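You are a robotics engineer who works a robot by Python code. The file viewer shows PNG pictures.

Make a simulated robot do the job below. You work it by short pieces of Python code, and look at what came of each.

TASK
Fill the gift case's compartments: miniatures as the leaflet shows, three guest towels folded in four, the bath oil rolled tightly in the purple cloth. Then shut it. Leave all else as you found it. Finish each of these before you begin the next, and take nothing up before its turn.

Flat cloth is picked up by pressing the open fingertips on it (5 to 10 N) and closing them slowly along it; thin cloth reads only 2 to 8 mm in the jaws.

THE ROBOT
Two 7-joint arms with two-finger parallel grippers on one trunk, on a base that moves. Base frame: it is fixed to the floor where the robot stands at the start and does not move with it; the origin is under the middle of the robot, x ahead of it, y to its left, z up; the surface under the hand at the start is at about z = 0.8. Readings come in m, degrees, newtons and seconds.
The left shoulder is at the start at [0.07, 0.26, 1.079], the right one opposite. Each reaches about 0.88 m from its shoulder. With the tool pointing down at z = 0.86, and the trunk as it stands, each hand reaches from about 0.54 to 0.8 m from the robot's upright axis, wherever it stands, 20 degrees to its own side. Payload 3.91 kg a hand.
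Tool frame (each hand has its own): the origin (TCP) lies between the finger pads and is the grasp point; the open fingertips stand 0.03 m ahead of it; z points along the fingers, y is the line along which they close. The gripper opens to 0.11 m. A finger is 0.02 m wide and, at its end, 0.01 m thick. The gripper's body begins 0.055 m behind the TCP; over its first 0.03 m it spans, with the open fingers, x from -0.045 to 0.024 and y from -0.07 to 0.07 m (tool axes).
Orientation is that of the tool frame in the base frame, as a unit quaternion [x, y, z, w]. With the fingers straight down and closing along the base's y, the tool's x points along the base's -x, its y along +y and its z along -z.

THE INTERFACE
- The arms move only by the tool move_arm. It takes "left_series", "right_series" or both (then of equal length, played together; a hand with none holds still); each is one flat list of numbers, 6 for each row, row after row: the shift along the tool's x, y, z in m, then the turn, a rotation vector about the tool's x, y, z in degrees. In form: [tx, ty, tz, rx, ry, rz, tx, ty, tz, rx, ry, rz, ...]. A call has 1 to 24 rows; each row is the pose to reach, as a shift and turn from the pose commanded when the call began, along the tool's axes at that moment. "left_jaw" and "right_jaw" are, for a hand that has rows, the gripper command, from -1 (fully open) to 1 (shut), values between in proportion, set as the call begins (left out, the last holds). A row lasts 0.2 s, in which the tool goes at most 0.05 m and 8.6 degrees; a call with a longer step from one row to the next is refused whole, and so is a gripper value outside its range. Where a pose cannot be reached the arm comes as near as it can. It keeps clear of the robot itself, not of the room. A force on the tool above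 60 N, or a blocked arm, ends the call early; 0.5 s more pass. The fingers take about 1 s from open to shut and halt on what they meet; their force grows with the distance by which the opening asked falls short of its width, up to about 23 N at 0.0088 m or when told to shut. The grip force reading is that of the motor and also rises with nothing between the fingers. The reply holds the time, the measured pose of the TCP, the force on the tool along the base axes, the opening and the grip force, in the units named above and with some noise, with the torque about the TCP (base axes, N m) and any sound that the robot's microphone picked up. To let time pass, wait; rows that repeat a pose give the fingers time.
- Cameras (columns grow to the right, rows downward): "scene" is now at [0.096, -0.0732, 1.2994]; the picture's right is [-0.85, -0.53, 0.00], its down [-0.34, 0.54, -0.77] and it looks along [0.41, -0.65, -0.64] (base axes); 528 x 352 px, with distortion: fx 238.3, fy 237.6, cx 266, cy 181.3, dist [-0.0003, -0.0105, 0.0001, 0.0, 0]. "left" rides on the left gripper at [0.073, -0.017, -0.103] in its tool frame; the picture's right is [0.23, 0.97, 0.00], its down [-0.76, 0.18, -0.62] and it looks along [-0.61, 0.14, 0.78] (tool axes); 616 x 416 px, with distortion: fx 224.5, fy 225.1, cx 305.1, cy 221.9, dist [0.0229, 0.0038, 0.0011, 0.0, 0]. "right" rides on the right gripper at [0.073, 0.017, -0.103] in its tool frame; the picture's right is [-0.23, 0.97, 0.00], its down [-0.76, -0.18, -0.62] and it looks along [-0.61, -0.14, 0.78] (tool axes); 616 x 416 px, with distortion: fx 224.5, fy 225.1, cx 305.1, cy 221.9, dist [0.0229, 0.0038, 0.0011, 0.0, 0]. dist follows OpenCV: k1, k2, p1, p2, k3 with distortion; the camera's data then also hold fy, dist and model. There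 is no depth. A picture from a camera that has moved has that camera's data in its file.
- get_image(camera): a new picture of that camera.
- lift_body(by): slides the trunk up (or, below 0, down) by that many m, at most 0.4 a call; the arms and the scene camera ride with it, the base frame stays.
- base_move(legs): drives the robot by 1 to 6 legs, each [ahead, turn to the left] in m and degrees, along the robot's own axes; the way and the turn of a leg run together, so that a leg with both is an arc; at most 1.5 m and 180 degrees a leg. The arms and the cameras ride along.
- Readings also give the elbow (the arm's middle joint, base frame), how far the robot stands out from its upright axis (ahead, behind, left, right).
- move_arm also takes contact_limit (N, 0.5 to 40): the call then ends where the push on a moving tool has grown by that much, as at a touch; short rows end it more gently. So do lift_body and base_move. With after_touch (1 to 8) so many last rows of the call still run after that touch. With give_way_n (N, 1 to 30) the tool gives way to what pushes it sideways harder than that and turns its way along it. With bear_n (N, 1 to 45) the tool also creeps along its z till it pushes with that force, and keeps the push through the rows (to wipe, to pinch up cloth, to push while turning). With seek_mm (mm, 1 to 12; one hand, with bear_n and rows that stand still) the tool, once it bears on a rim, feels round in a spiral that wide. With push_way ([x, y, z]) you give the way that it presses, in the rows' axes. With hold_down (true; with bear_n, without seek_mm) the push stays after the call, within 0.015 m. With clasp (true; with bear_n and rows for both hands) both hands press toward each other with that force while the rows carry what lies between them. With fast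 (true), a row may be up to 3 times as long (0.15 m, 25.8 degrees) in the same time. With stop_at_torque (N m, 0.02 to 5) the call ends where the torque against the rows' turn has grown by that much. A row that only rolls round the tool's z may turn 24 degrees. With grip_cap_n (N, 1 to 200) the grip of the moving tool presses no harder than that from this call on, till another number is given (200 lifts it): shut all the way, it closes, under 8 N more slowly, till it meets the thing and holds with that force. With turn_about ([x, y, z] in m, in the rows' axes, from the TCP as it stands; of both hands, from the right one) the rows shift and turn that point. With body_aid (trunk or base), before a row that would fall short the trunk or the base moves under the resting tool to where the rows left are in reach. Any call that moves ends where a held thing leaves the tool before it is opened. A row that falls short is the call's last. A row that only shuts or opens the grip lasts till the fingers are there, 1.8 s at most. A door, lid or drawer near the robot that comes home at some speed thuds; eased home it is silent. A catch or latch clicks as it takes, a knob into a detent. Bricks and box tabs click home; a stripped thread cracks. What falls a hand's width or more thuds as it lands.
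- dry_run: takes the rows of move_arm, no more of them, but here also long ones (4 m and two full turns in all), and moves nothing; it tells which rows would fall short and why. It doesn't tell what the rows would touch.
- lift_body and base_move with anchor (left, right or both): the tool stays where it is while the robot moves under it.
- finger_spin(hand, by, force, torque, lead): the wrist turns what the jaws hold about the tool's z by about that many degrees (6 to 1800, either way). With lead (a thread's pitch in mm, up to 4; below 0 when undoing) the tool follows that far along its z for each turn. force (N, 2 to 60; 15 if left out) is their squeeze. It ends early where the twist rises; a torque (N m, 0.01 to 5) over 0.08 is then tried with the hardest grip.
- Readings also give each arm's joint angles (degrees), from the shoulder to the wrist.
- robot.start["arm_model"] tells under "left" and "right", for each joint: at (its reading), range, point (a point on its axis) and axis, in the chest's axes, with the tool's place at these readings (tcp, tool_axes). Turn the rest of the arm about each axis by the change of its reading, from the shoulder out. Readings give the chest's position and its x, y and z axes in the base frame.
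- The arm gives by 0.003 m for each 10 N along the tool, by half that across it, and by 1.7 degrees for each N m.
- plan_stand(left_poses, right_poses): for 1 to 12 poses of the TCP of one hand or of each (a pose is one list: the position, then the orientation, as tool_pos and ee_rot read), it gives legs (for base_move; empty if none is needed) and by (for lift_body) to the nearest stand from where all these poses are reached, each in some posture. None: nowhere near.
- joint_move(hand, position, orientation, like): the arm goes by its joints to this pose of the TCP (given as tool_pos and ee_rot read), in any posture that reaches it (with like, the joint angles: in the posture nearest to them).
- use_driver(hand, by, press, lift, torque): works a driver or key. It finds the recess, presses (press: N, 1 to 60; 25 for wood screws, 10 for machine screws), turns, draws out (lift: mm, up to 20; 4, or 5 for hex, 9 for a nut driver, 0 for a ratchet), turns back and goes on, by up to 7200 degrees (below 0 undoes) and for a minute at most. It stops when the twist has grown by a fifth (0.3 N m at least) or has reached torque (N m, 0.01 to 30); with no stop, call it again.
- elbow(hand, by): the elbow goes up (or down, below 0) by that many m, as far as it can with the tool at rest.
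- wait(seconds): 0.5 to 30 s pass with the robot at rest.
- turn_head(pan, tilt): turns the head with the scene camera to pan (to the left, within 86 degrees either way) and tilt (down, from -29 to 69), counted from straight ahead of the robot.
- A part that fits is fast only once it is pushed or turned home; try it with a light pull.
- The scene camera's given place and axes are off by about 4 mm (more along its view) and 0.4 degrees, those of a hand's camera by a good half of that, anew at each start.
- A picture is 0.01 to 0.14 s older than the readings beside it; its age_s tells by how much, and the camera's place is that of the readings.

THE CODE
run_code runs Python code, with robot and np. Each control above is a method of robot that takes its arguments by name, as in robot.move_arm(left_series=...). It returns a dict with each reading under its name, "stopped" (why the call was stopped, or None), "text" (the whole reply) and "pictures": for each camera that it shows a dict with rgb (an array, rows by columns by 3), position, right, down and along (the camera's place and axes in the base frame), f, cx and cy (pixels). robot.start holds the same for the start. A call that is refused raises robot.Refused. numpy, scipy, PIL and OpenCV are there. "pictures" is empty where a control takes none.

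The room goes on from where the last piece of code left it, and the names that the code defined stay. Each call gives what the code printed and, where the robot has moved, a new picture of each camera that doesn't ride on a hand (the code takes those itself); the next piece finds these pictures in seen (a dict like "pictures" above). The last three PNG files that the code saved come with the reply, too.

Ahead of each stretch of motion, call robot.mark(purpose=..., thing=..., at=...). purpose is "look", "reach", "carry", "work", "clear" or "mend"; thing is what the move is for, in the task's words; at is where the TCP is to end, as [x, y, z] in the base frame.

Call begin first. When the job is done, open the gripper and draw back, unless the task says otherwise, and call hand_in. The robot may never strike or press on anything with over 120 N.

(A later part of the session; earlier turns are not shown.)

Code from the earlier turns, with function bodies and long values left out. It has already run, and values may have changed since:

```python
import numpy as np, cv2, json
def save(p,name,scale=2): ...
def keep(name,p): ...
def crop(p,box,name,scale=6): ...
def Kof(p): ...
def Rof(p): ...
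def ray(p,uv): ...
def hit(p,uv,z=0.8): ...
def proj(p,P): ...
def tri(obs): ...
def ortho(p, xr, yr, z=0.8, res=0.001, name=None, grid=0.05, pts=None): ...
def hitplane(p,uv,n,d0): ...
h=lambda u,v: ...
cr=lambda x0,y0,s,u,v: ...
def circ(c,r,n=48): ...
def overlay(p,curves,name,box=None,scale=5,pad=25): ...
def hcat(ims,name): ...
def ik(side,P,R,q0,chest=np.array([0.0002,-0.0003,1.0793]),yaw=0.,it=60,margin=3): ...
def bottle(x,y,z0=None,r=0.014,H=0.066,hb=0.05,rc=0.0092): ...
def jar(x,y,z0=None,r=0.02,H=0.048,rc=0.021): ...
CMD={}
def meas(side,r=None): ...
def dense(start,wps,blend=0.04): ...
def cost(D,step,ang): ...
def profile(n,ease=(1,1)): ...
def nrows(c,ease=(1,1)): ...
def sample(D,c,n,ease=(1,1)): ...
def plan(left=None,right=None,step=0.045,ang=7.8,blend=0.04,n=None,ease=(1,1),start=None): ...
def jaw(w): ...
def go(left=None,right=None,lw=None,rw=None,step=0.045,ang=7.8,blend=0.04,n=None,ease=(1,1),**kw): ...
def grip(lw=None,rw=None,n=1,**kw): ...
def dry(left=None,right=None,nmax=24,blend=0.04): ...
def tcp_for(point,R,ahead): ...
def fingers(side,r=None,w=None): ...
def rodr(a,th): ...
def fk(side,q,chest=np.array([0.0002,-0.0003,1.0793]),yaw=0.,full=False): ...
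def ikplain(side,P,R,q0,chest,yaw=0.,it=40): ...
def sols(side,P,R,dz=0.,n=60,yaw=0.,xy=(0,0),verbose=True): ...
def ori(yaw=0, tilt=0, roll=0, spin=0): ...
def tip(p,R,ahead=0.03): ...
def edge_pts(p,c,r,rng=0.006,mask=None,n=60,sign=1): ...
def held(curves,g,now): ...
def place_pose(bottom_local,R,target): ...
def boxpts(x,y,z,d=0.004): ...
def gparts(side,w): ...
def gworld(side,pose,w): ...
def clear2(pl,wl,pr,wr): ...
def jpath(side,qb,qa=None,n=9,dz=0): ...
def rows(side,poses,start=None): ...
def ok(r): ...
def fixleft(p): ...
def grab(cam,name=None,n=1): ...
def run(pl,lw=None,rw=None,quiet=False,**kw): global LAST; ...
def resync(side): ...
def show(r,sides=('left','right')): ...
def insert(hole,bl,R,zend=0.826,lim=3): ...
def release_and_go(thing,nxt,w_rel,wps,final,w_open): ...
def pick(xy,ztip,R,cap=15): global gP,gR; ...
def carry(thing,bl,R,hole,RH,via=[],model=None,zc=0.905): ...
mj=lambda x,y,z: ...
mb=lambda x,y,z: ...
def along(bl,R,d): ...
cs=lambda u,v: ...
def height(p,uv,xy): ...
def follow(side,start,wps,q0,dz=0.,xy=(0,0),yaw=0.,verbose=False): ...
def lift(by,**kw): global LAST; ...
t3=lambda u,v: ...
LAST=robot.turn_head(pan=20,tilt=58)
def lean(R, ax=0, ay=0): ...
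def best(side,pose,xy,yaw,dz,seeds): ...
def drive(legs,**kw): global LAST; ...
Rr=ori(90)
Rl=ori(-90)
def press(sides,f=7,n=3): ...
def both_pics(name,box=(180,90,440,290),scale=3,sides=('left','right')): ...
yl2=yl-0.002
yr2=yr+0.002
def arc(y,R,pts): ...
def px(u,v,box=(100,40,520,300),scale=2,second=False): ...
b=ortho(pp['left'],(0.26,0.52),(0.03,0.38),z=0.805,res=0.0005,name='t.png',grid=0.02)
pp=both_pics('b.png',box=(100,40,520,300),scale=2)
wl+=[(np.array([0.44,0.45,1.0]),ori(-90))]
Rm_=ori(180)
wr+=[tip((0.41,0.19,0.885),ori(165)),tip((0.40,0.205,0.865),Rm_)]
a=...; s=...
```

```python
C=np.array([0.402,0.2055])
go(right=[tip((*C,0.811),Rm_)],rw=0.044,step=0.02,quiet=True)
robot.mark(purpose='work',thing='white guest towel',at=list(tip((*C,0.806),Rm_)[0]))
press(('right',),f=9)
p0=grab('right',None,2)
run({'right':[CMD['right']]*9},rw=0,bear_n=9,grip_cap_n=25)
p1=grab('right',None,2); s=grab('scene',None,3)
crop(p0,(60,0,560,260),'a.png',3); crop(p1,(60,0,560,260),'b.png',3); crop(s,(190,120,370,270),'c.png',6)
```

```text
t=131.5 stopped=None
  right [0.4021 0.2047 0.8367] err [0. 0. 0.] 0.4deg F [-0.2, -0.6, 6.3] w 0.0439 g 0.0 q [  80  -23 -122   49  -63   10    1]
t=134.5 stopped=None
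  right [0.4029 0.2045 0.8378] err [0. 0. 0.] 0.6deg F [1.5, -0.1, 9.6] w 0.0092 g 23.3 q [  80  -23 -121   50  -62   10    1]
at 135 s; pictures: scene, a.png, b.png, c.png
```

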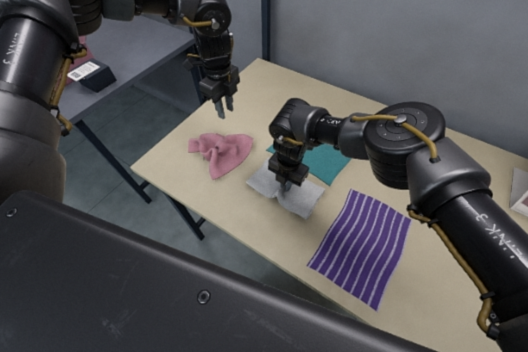

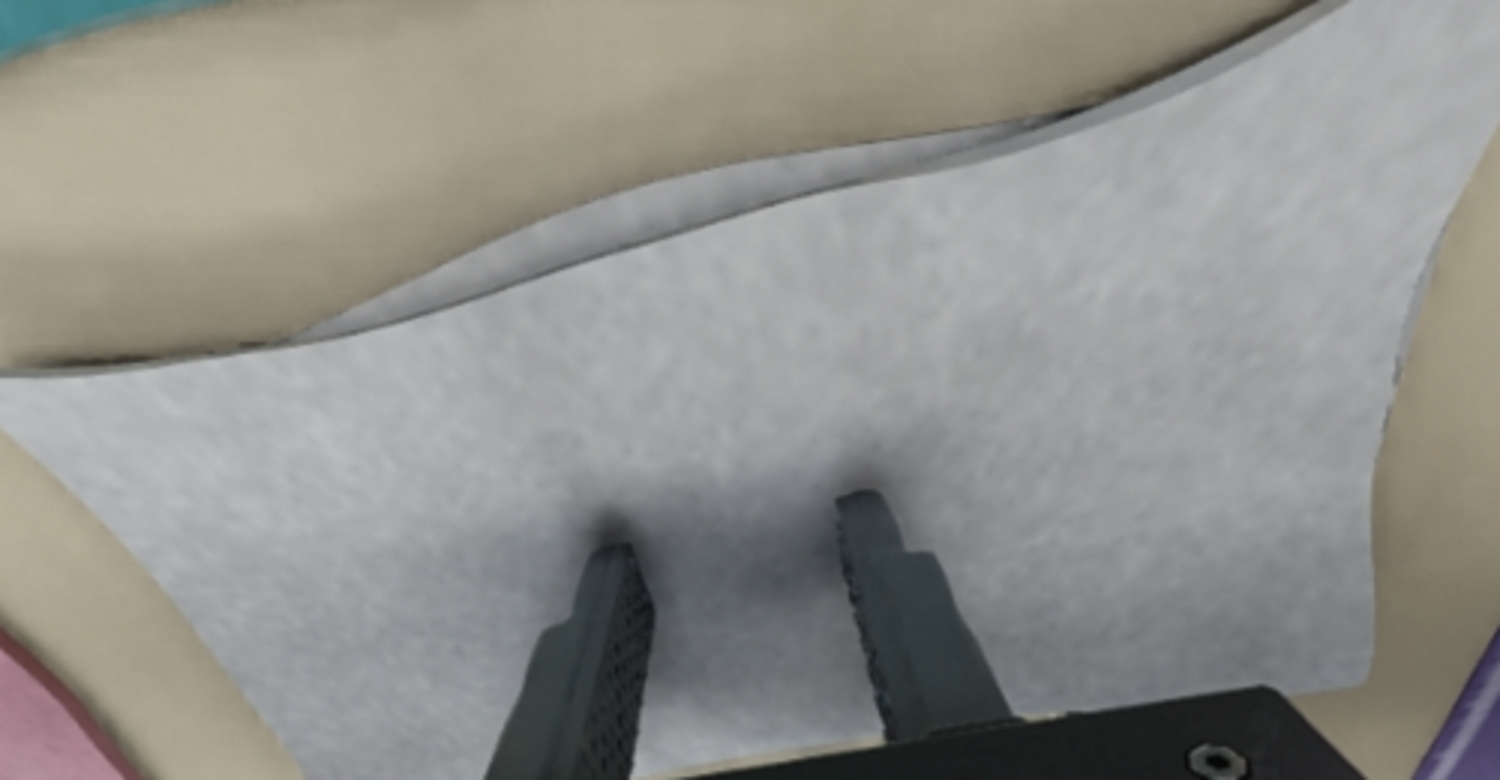

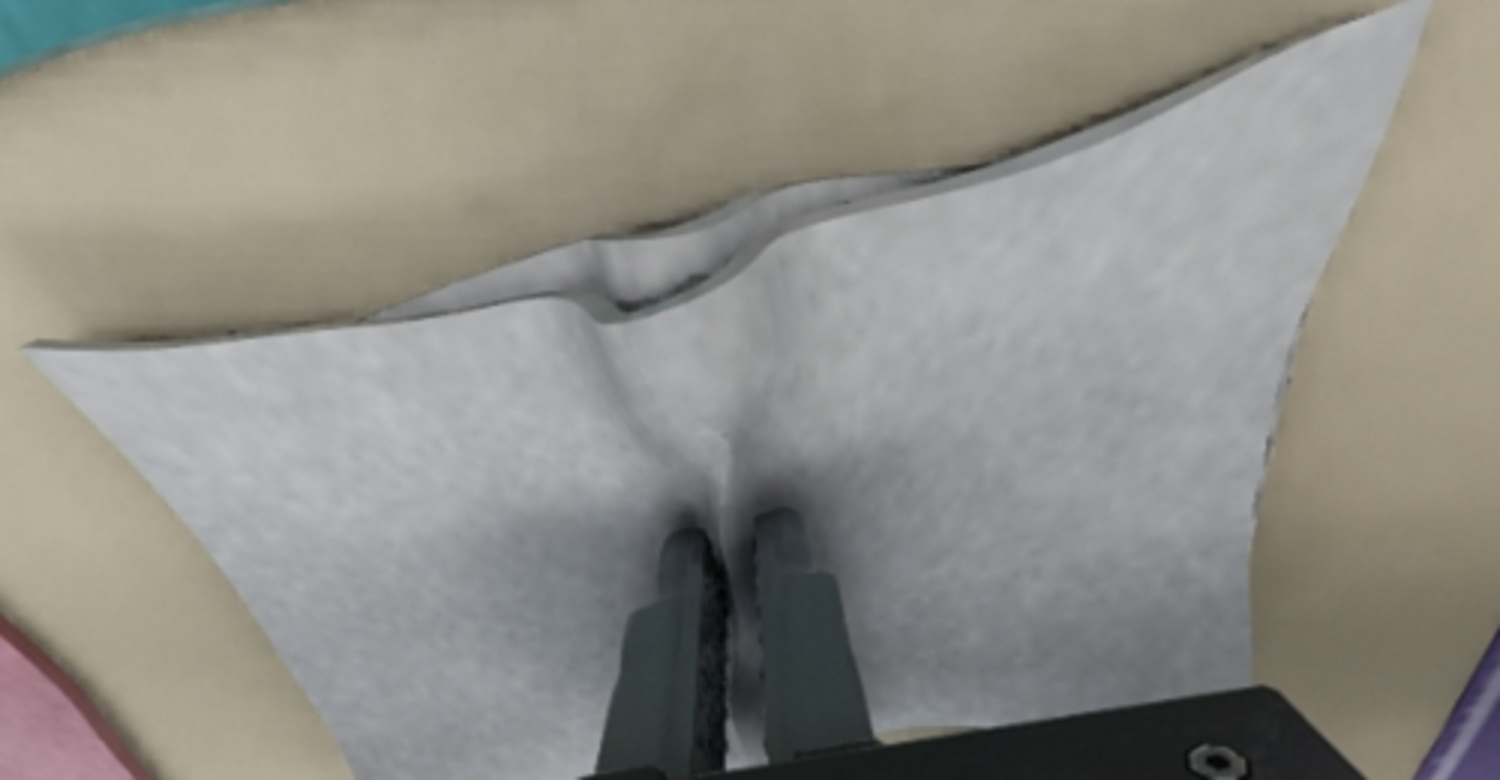

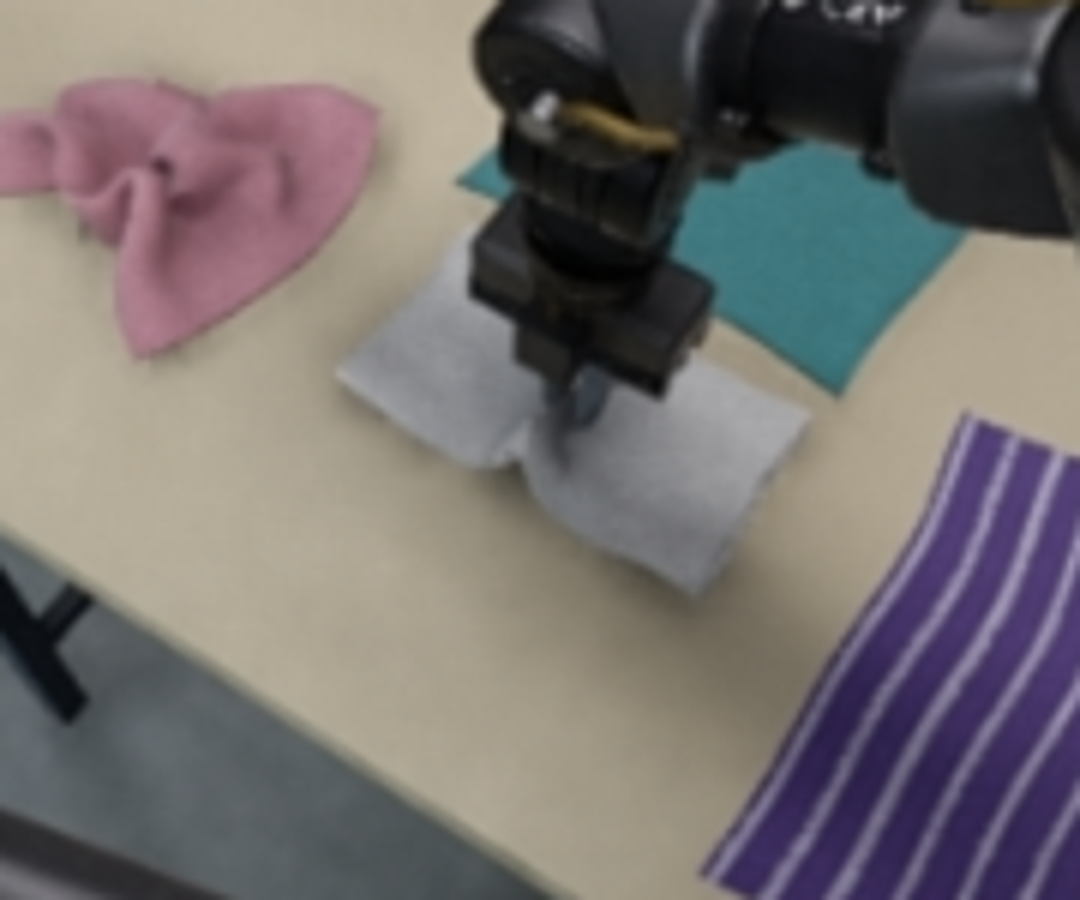

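```python
def unpress(side):
    P,R=CMD[side]; F=LAST[side+'_contact_force'][2]
    CMD[side]=(P-np.array([0,0,0.0003*F]),R)
unpress('right')
robot.mark(purpose='carry',thing='white guest towel',at=[0.434,-0.665,0.855])
go(right=[tip((C[0],C[1]-0.002,0.85),Rm_)],step=0.015)
p1=grab('right',None,2); s=grab('scene',None,3); pl1=grab('left',None,2)
save(pl1,'a.png'); crop(p1,(60,0,560,260),'b.png',3); crop(s,(190,120,370,270),'c.png',6)
```

```text
t=135.9 stopped=None
  right [0.4013 0.2042 0.8799] err [-0.7  0.7 -0.1] 0.2deg F [-0.1, 0.1, -0.7] w 0.0083 g 21.0 q [  85  -21 -117   57  -66   10    4]
at 136 s; pictures: scene, a.png, b.png, c.png
```

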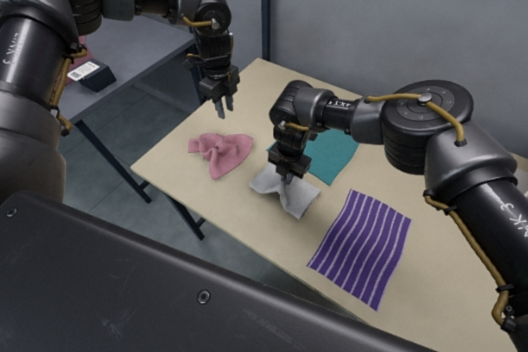

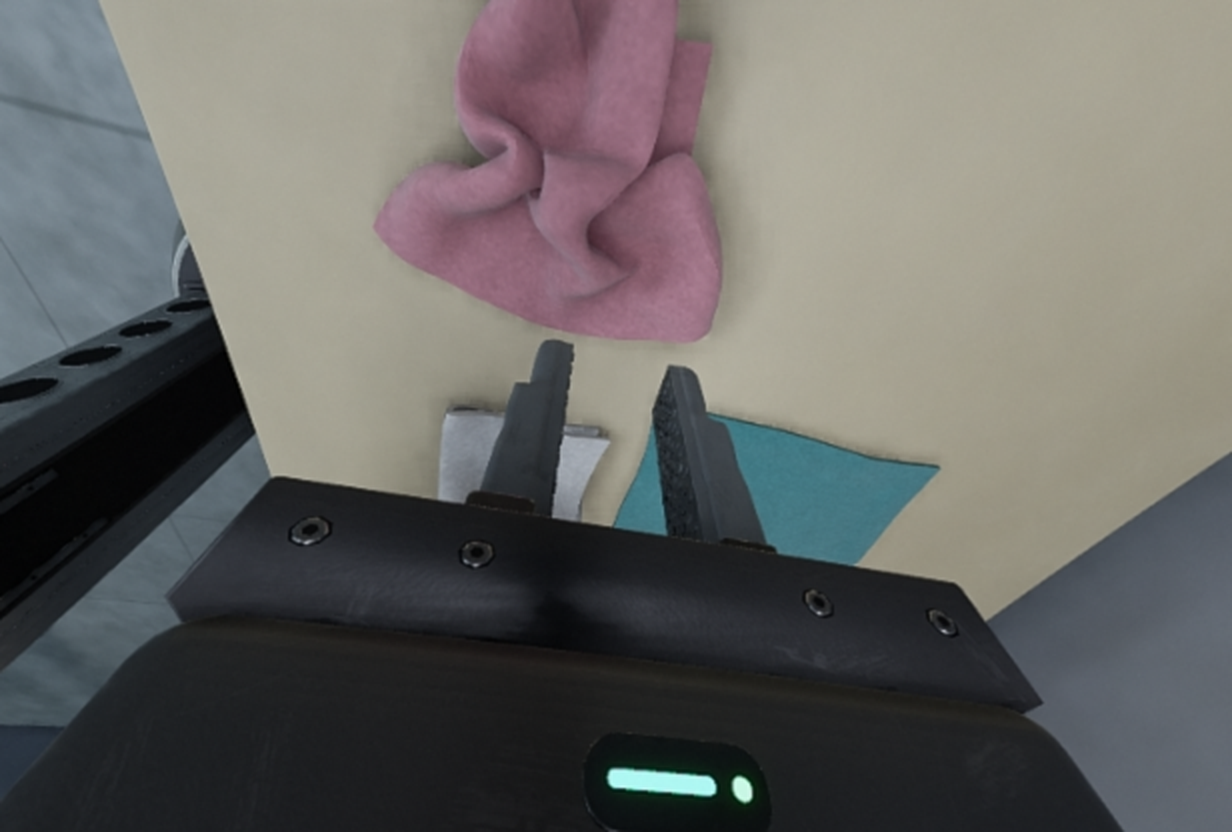

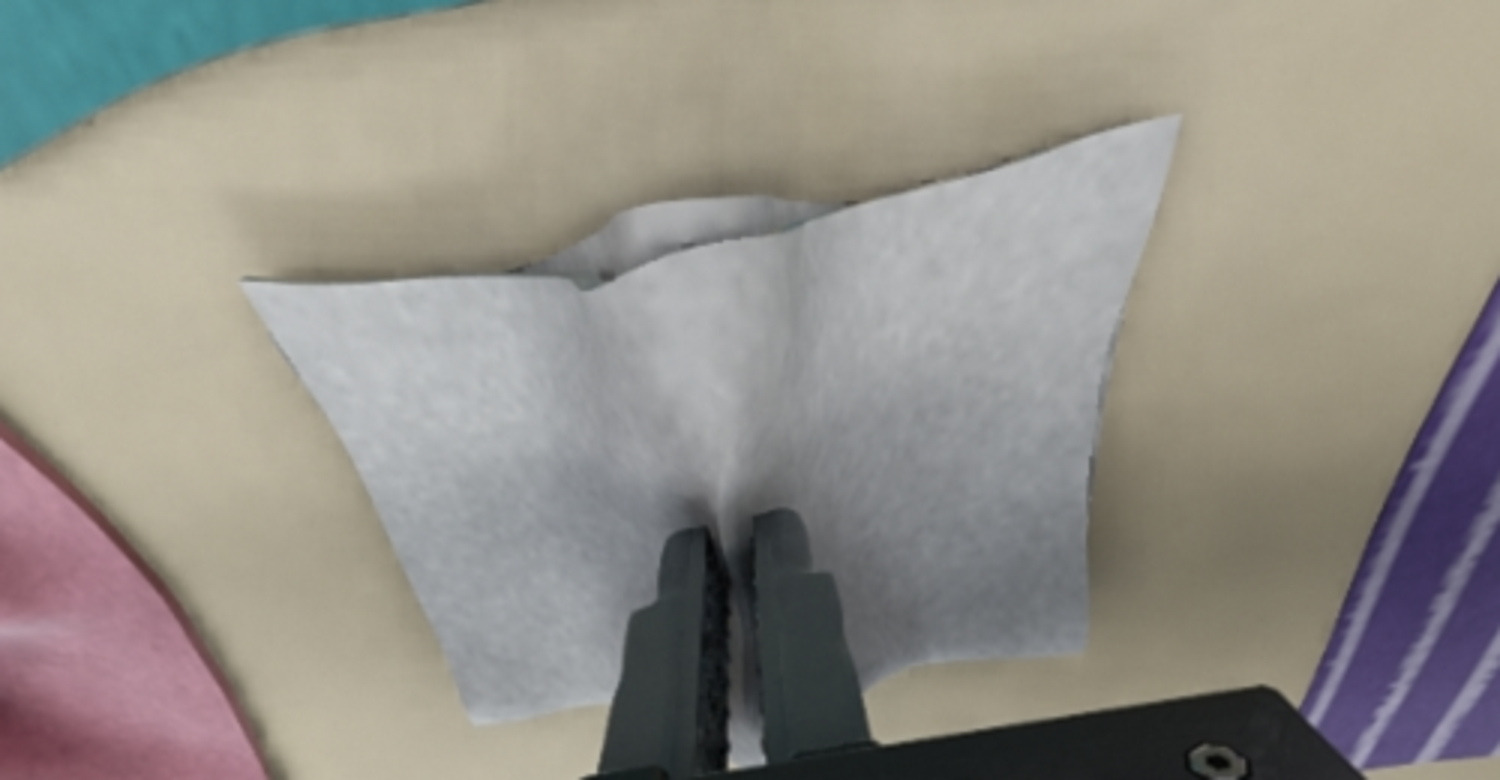

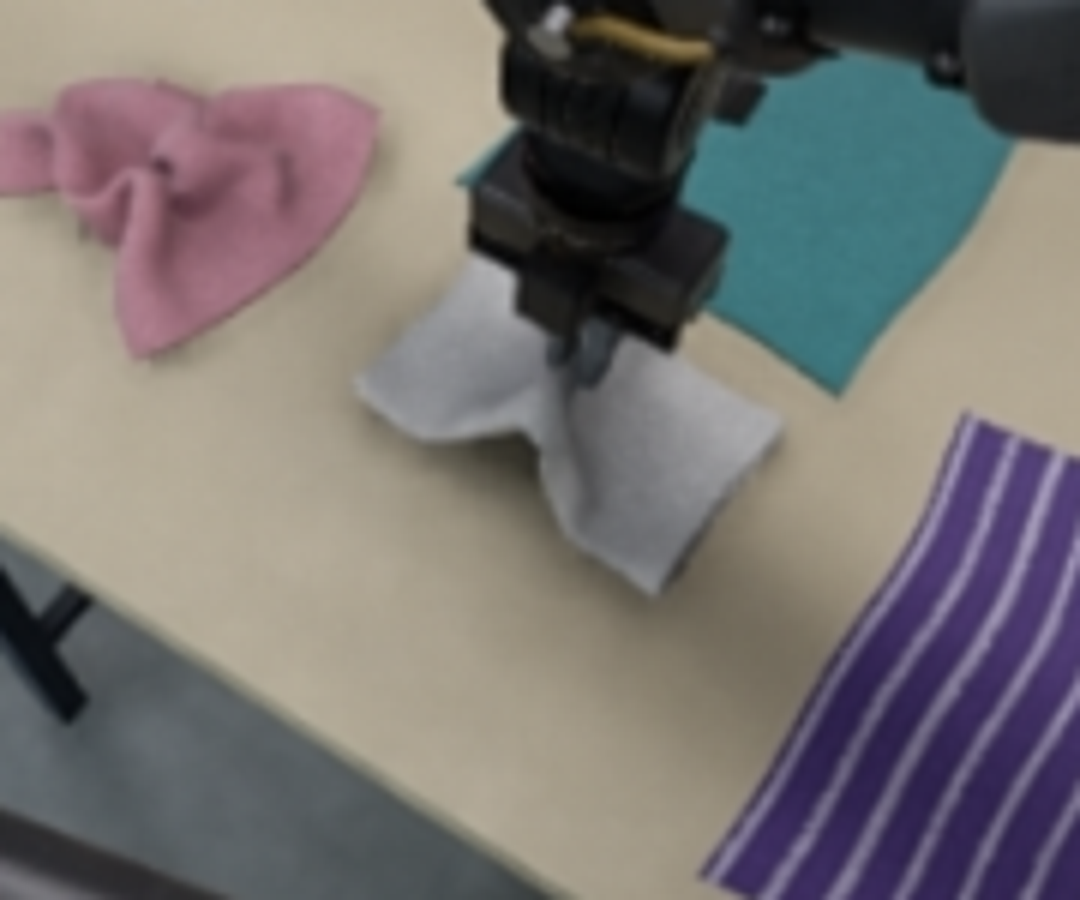

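```python
go(right=[tip((C[0],C[1]-0.004,0.895),Rm_)],step=0.02)
p1=grab('right',None,2); s=grab('scene',None,3)
crop(p1,(120,40,500,260),'b.png',3); crop(s,(190,120,370,270),'c.png',6)
```

```text
t=137.3 stopped=None
  right [0.4009 0.2019 0.9246] err [-1.1  0.4 -0.4] 0.2deg F [0.0, -0.2, -0.6] w 0.0083 g 21.0 q [  90  -18 -113   62  -70   10    6]
at 137 s; pictures: scene, b.png, c.png
```

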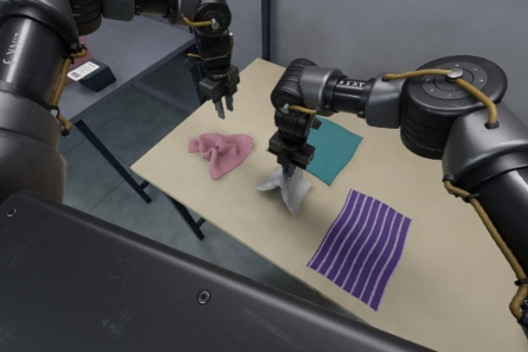

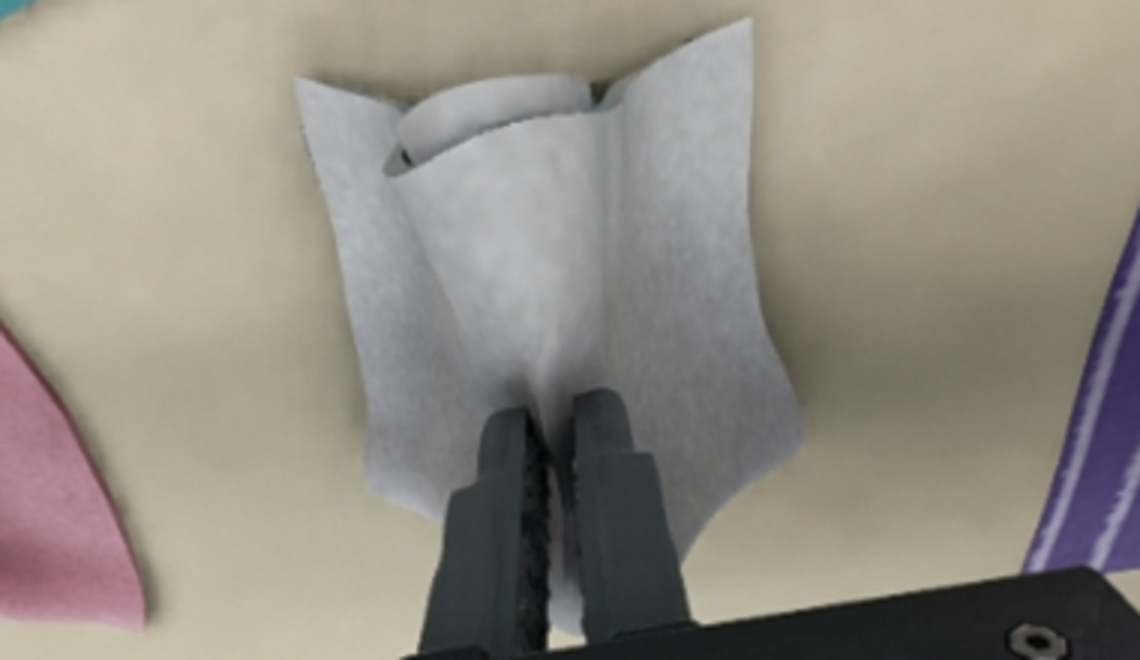

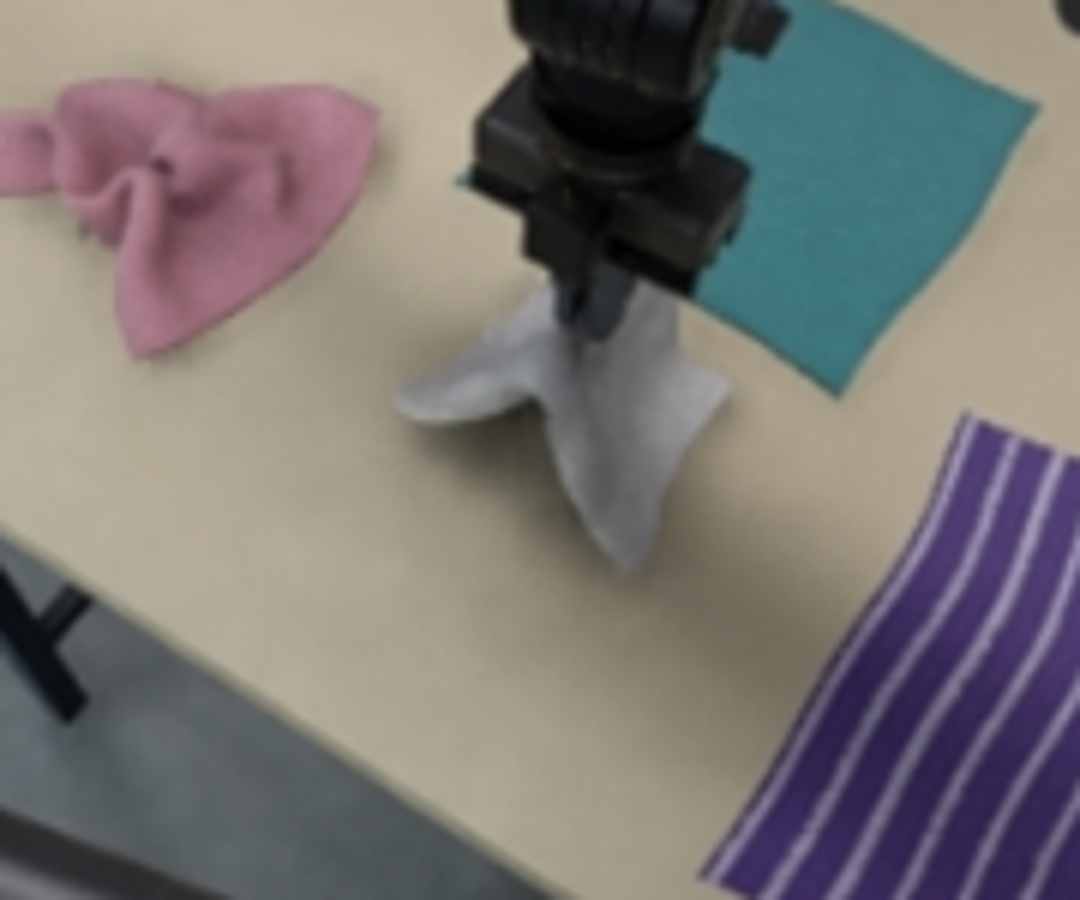

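```python
go(right=[tip((C[0],C[1]-0.008,0.955),Rm_)],step=0.025)
p1=grab('right',None,2); s=grab('scene',None,3)
crop(p1,(120,40,500,260),'b.png',3); crop(s,(190,100,370,250),'c.png',6)
```

```text
t=138.9 stopped=None
  right [0.401  0.1977 0.9841] err [-1.   0.2 -0.9] 0.2deg F [-0.1, 0.0, -0.8] w 0.0083 g 21.0 q [  97  -17 -110   68  -72   14    9]
at 140 s; pictures: scene, b.png, c.png
```

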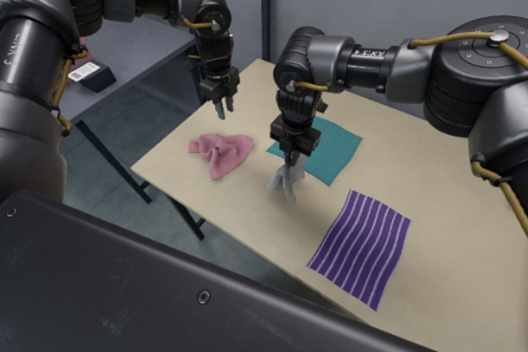

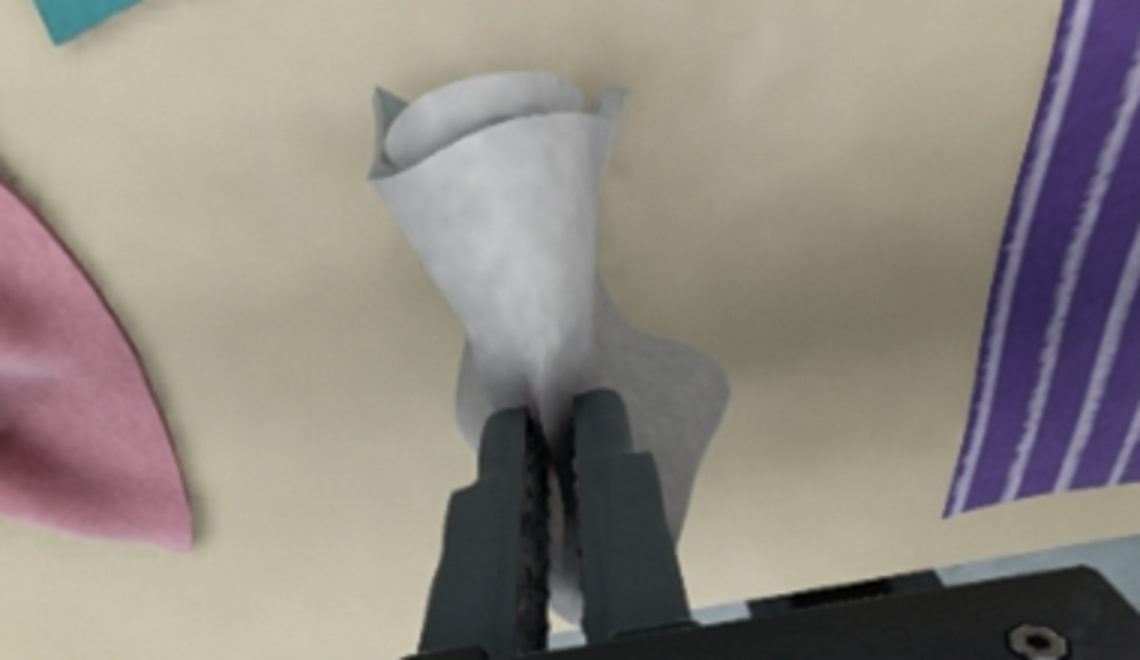

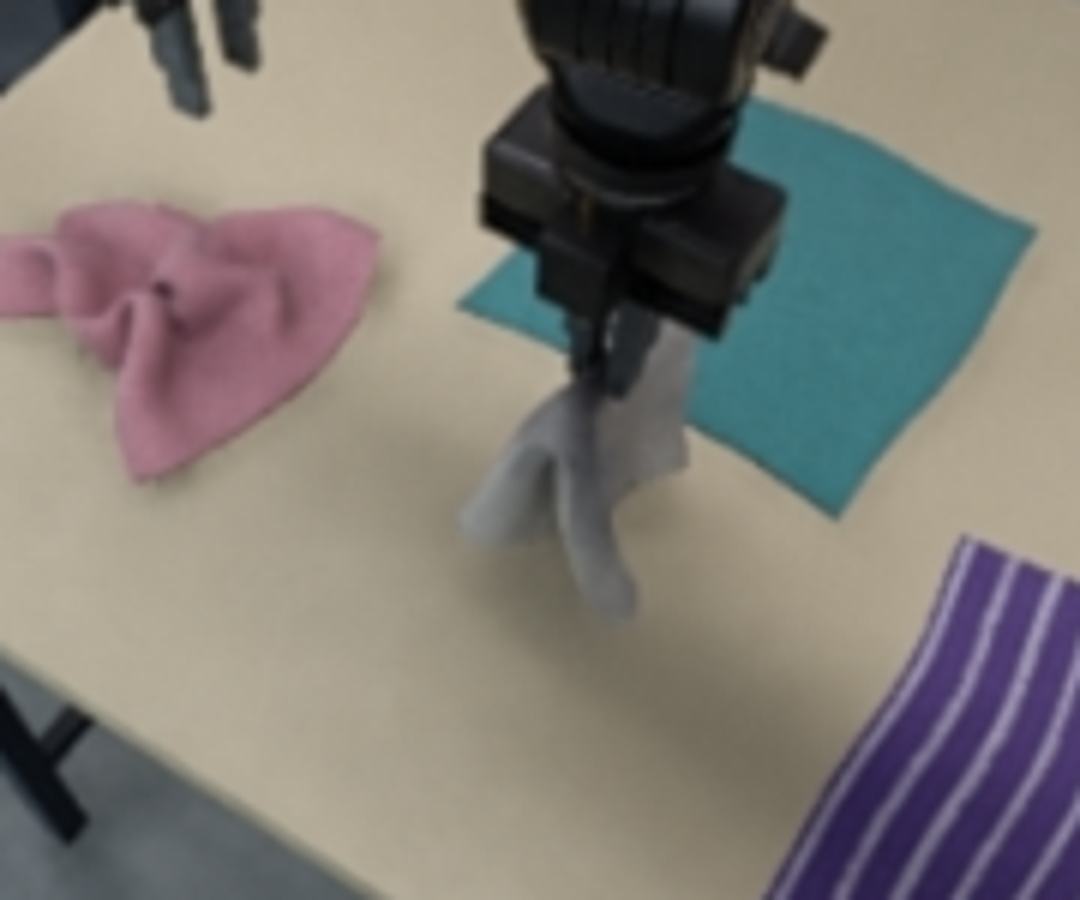

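```python
XC=0.434
wr=[tip((0.41,-0.10,0.965),Rm_),tip((XC,-0.44,0.955),Rm_),tip((XC,-0.53,0.925),Rm_),tip((XC,-0.585,0.888),Rm_)]
fin=[tip((XC,-0.63,0.852),Rm_),tip((XC,-0.66,0.828),Rm_)]
if ok(dry(right=wr+fin)):
    LAST=robot.turn_head(pan=-35,tilt=52)
    go(right=wr[:2],step=0.04,ease=(1,0),quiet=True)
    go(right=wr[2:],step=0.02,ease=(0,1))
    p1=grab('right',None,2); s=grab('scene',None,3)
    crop(p1,(60,0,560,260),'b.png',3); save(s,'c.png')
```

```text
rows 22 | every row is in reach
t=148.7 stopped=None
  right [ 0.4315 -0.5848  0.9183] err [-2.5  0.2  0.3] 0.4deg F [0.0, 0.2, -0.5] w 0.0083 g 21.2 q [ 102   84 -125   83  -67    4  -77]
at 149 s; pictures: scene, b.png, c.png
```

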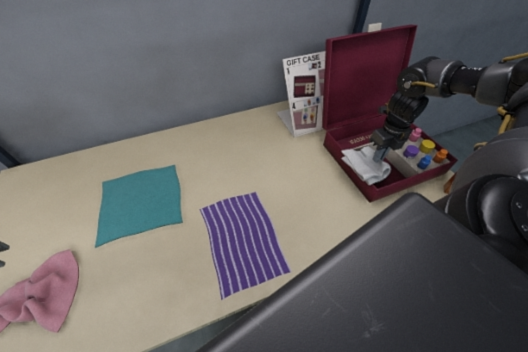

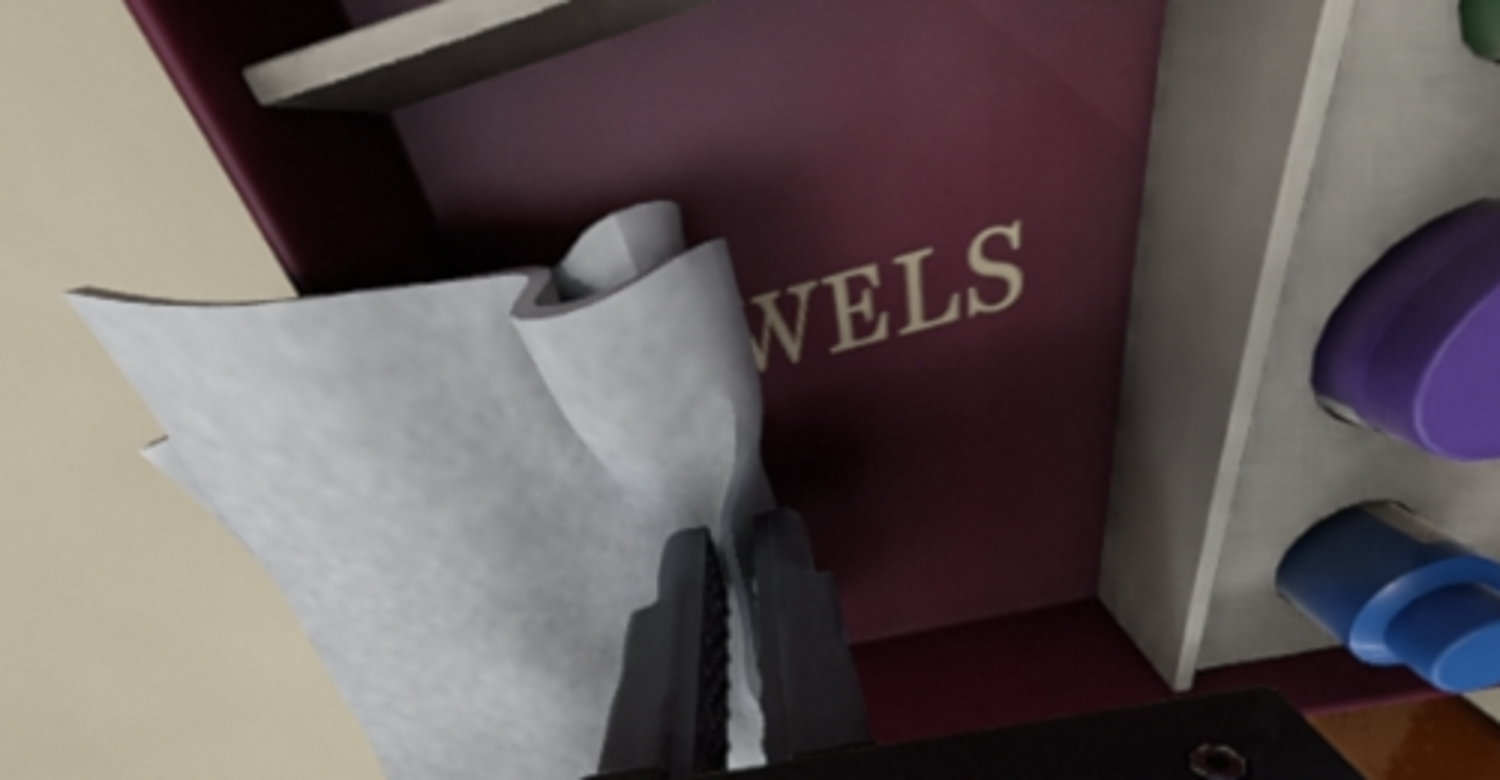

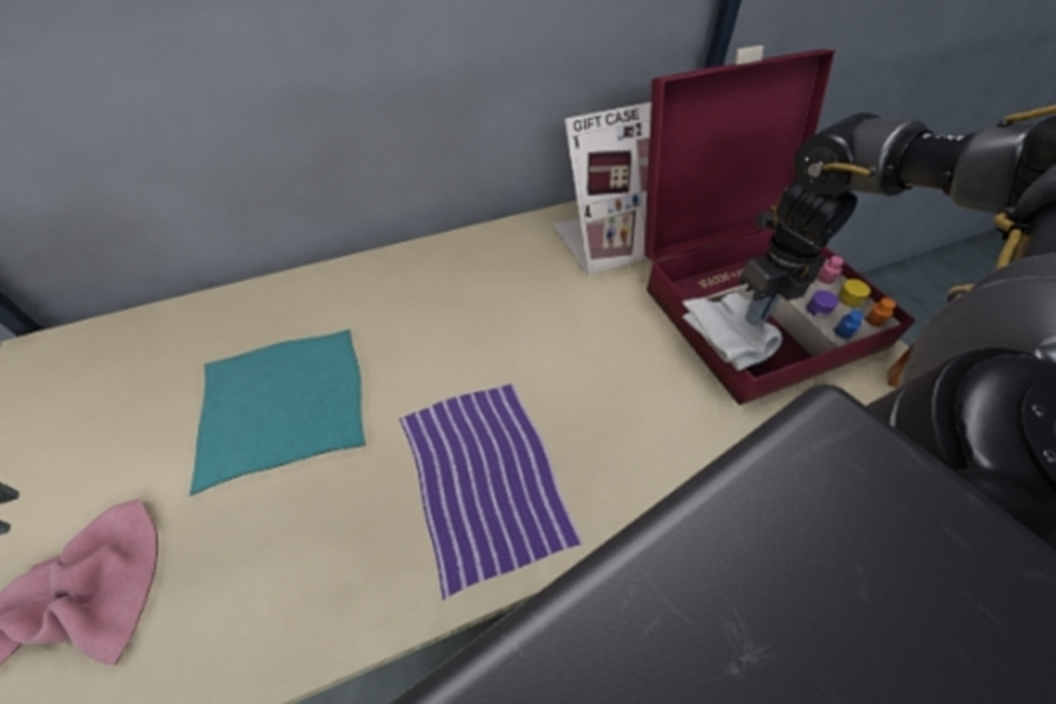

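```python
resync('right')
go(right=[tip((XC,-0.628,0.852),Rm_),tip((XC,-0.655,0.832),Rm_)],step=0.014)
p1=grab('right',None,2); s=grab('scene',None,3)
crop(p1,(60,0,560,260),'b.png',3); crop(s,(315,110,465,210),'c.png',7)
```

```text
t=151.1 stopped=None
  right [ 0.4342 -0.6546  0.8619] err [ 0.2  0.4 -0.1] 0.2deg F [0.0, 0.2, -0.3] w 0.0083 g 21.6 q [  84   78 -123   62  -54   15  -87]
at 151 s; pictures: scene, b.png, c.png
```

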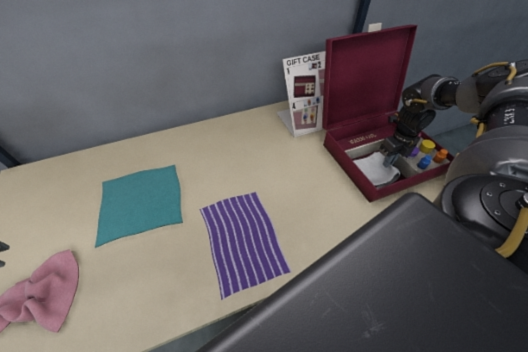

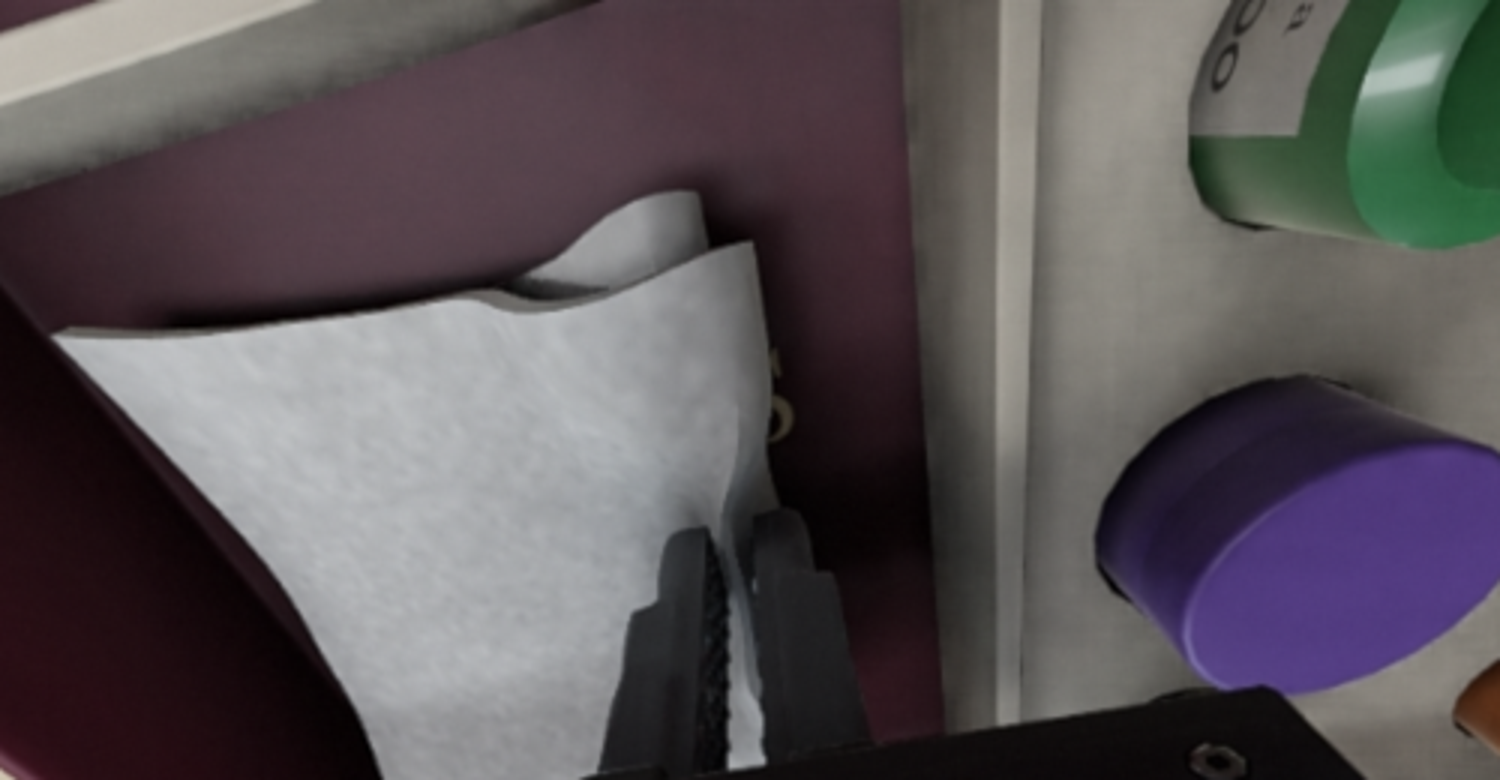

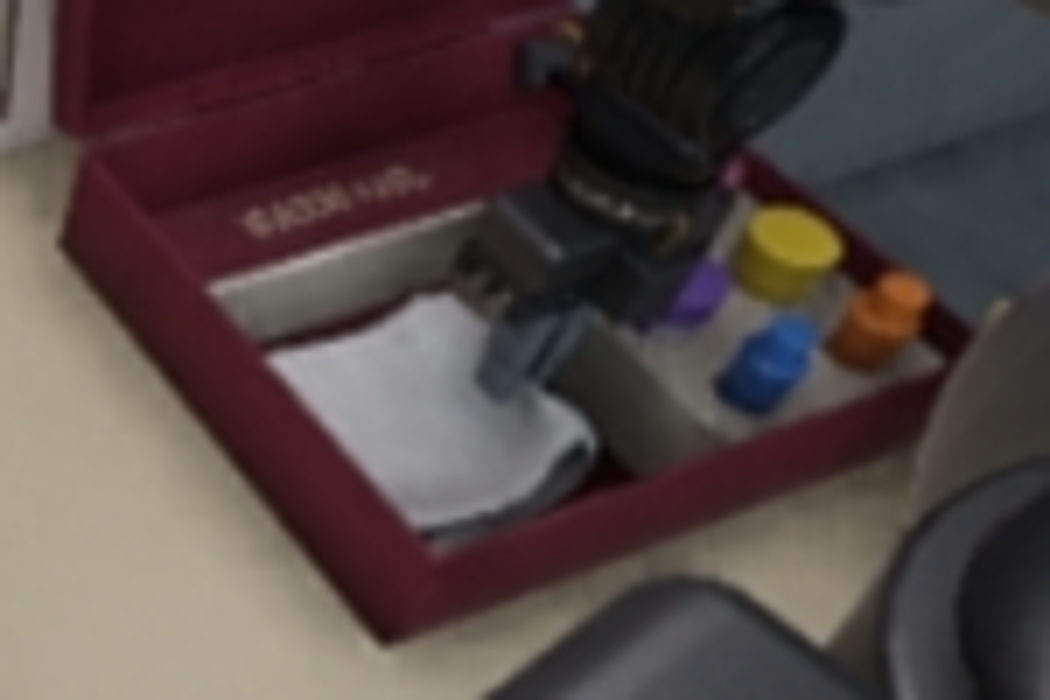

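```python
go(right=[tip((XC,-0.666,0.829),Rm_)],step=0.012,quiet=True)
robot.mark(purpose='clear',thing='white guest towel',at=[XC,-0.60,0.97])
grip(rw=0.024)
go(right=[tip((XC,-0.664,0.885),Rm_),tip((XC,-0.60,0.935),Rm_)],step=0.03,blend=0.025)
p1=grab('right','r19',3); s=grab('scene',None,3)
crop(p1,(120,20,520,280),'b.png',3); crop(s,(315,110,465,210),'c.png',7)
ortho(p1,(0.32,0.56),(-0.73,-0.49),z=0.82,res=0.0003,name='t.png',grid=0.02)
```

```text
t=152.3 stopped=None
  right [ 0.4339 -0.6665  0.8586] err [-0.1 -0.5 -0.4] 0.2deg F [-0.1, 0.1, -0.4] w 0.0244 g 0.0 q [  82   77 -123   59  -53   18  -88]
t=153.9 stopped=None
  right [ 0.4339 -0.6002  0.9648] err [-0.1 -0.2 -0.2] 0.4deg F [-0.1, 0.0, -0.2] w 0.0244 g 0.1 q [ 101   85 -113   80  -79    2  -82]
at 154 s; pictures: scene, b.png, c.png, t.png
```

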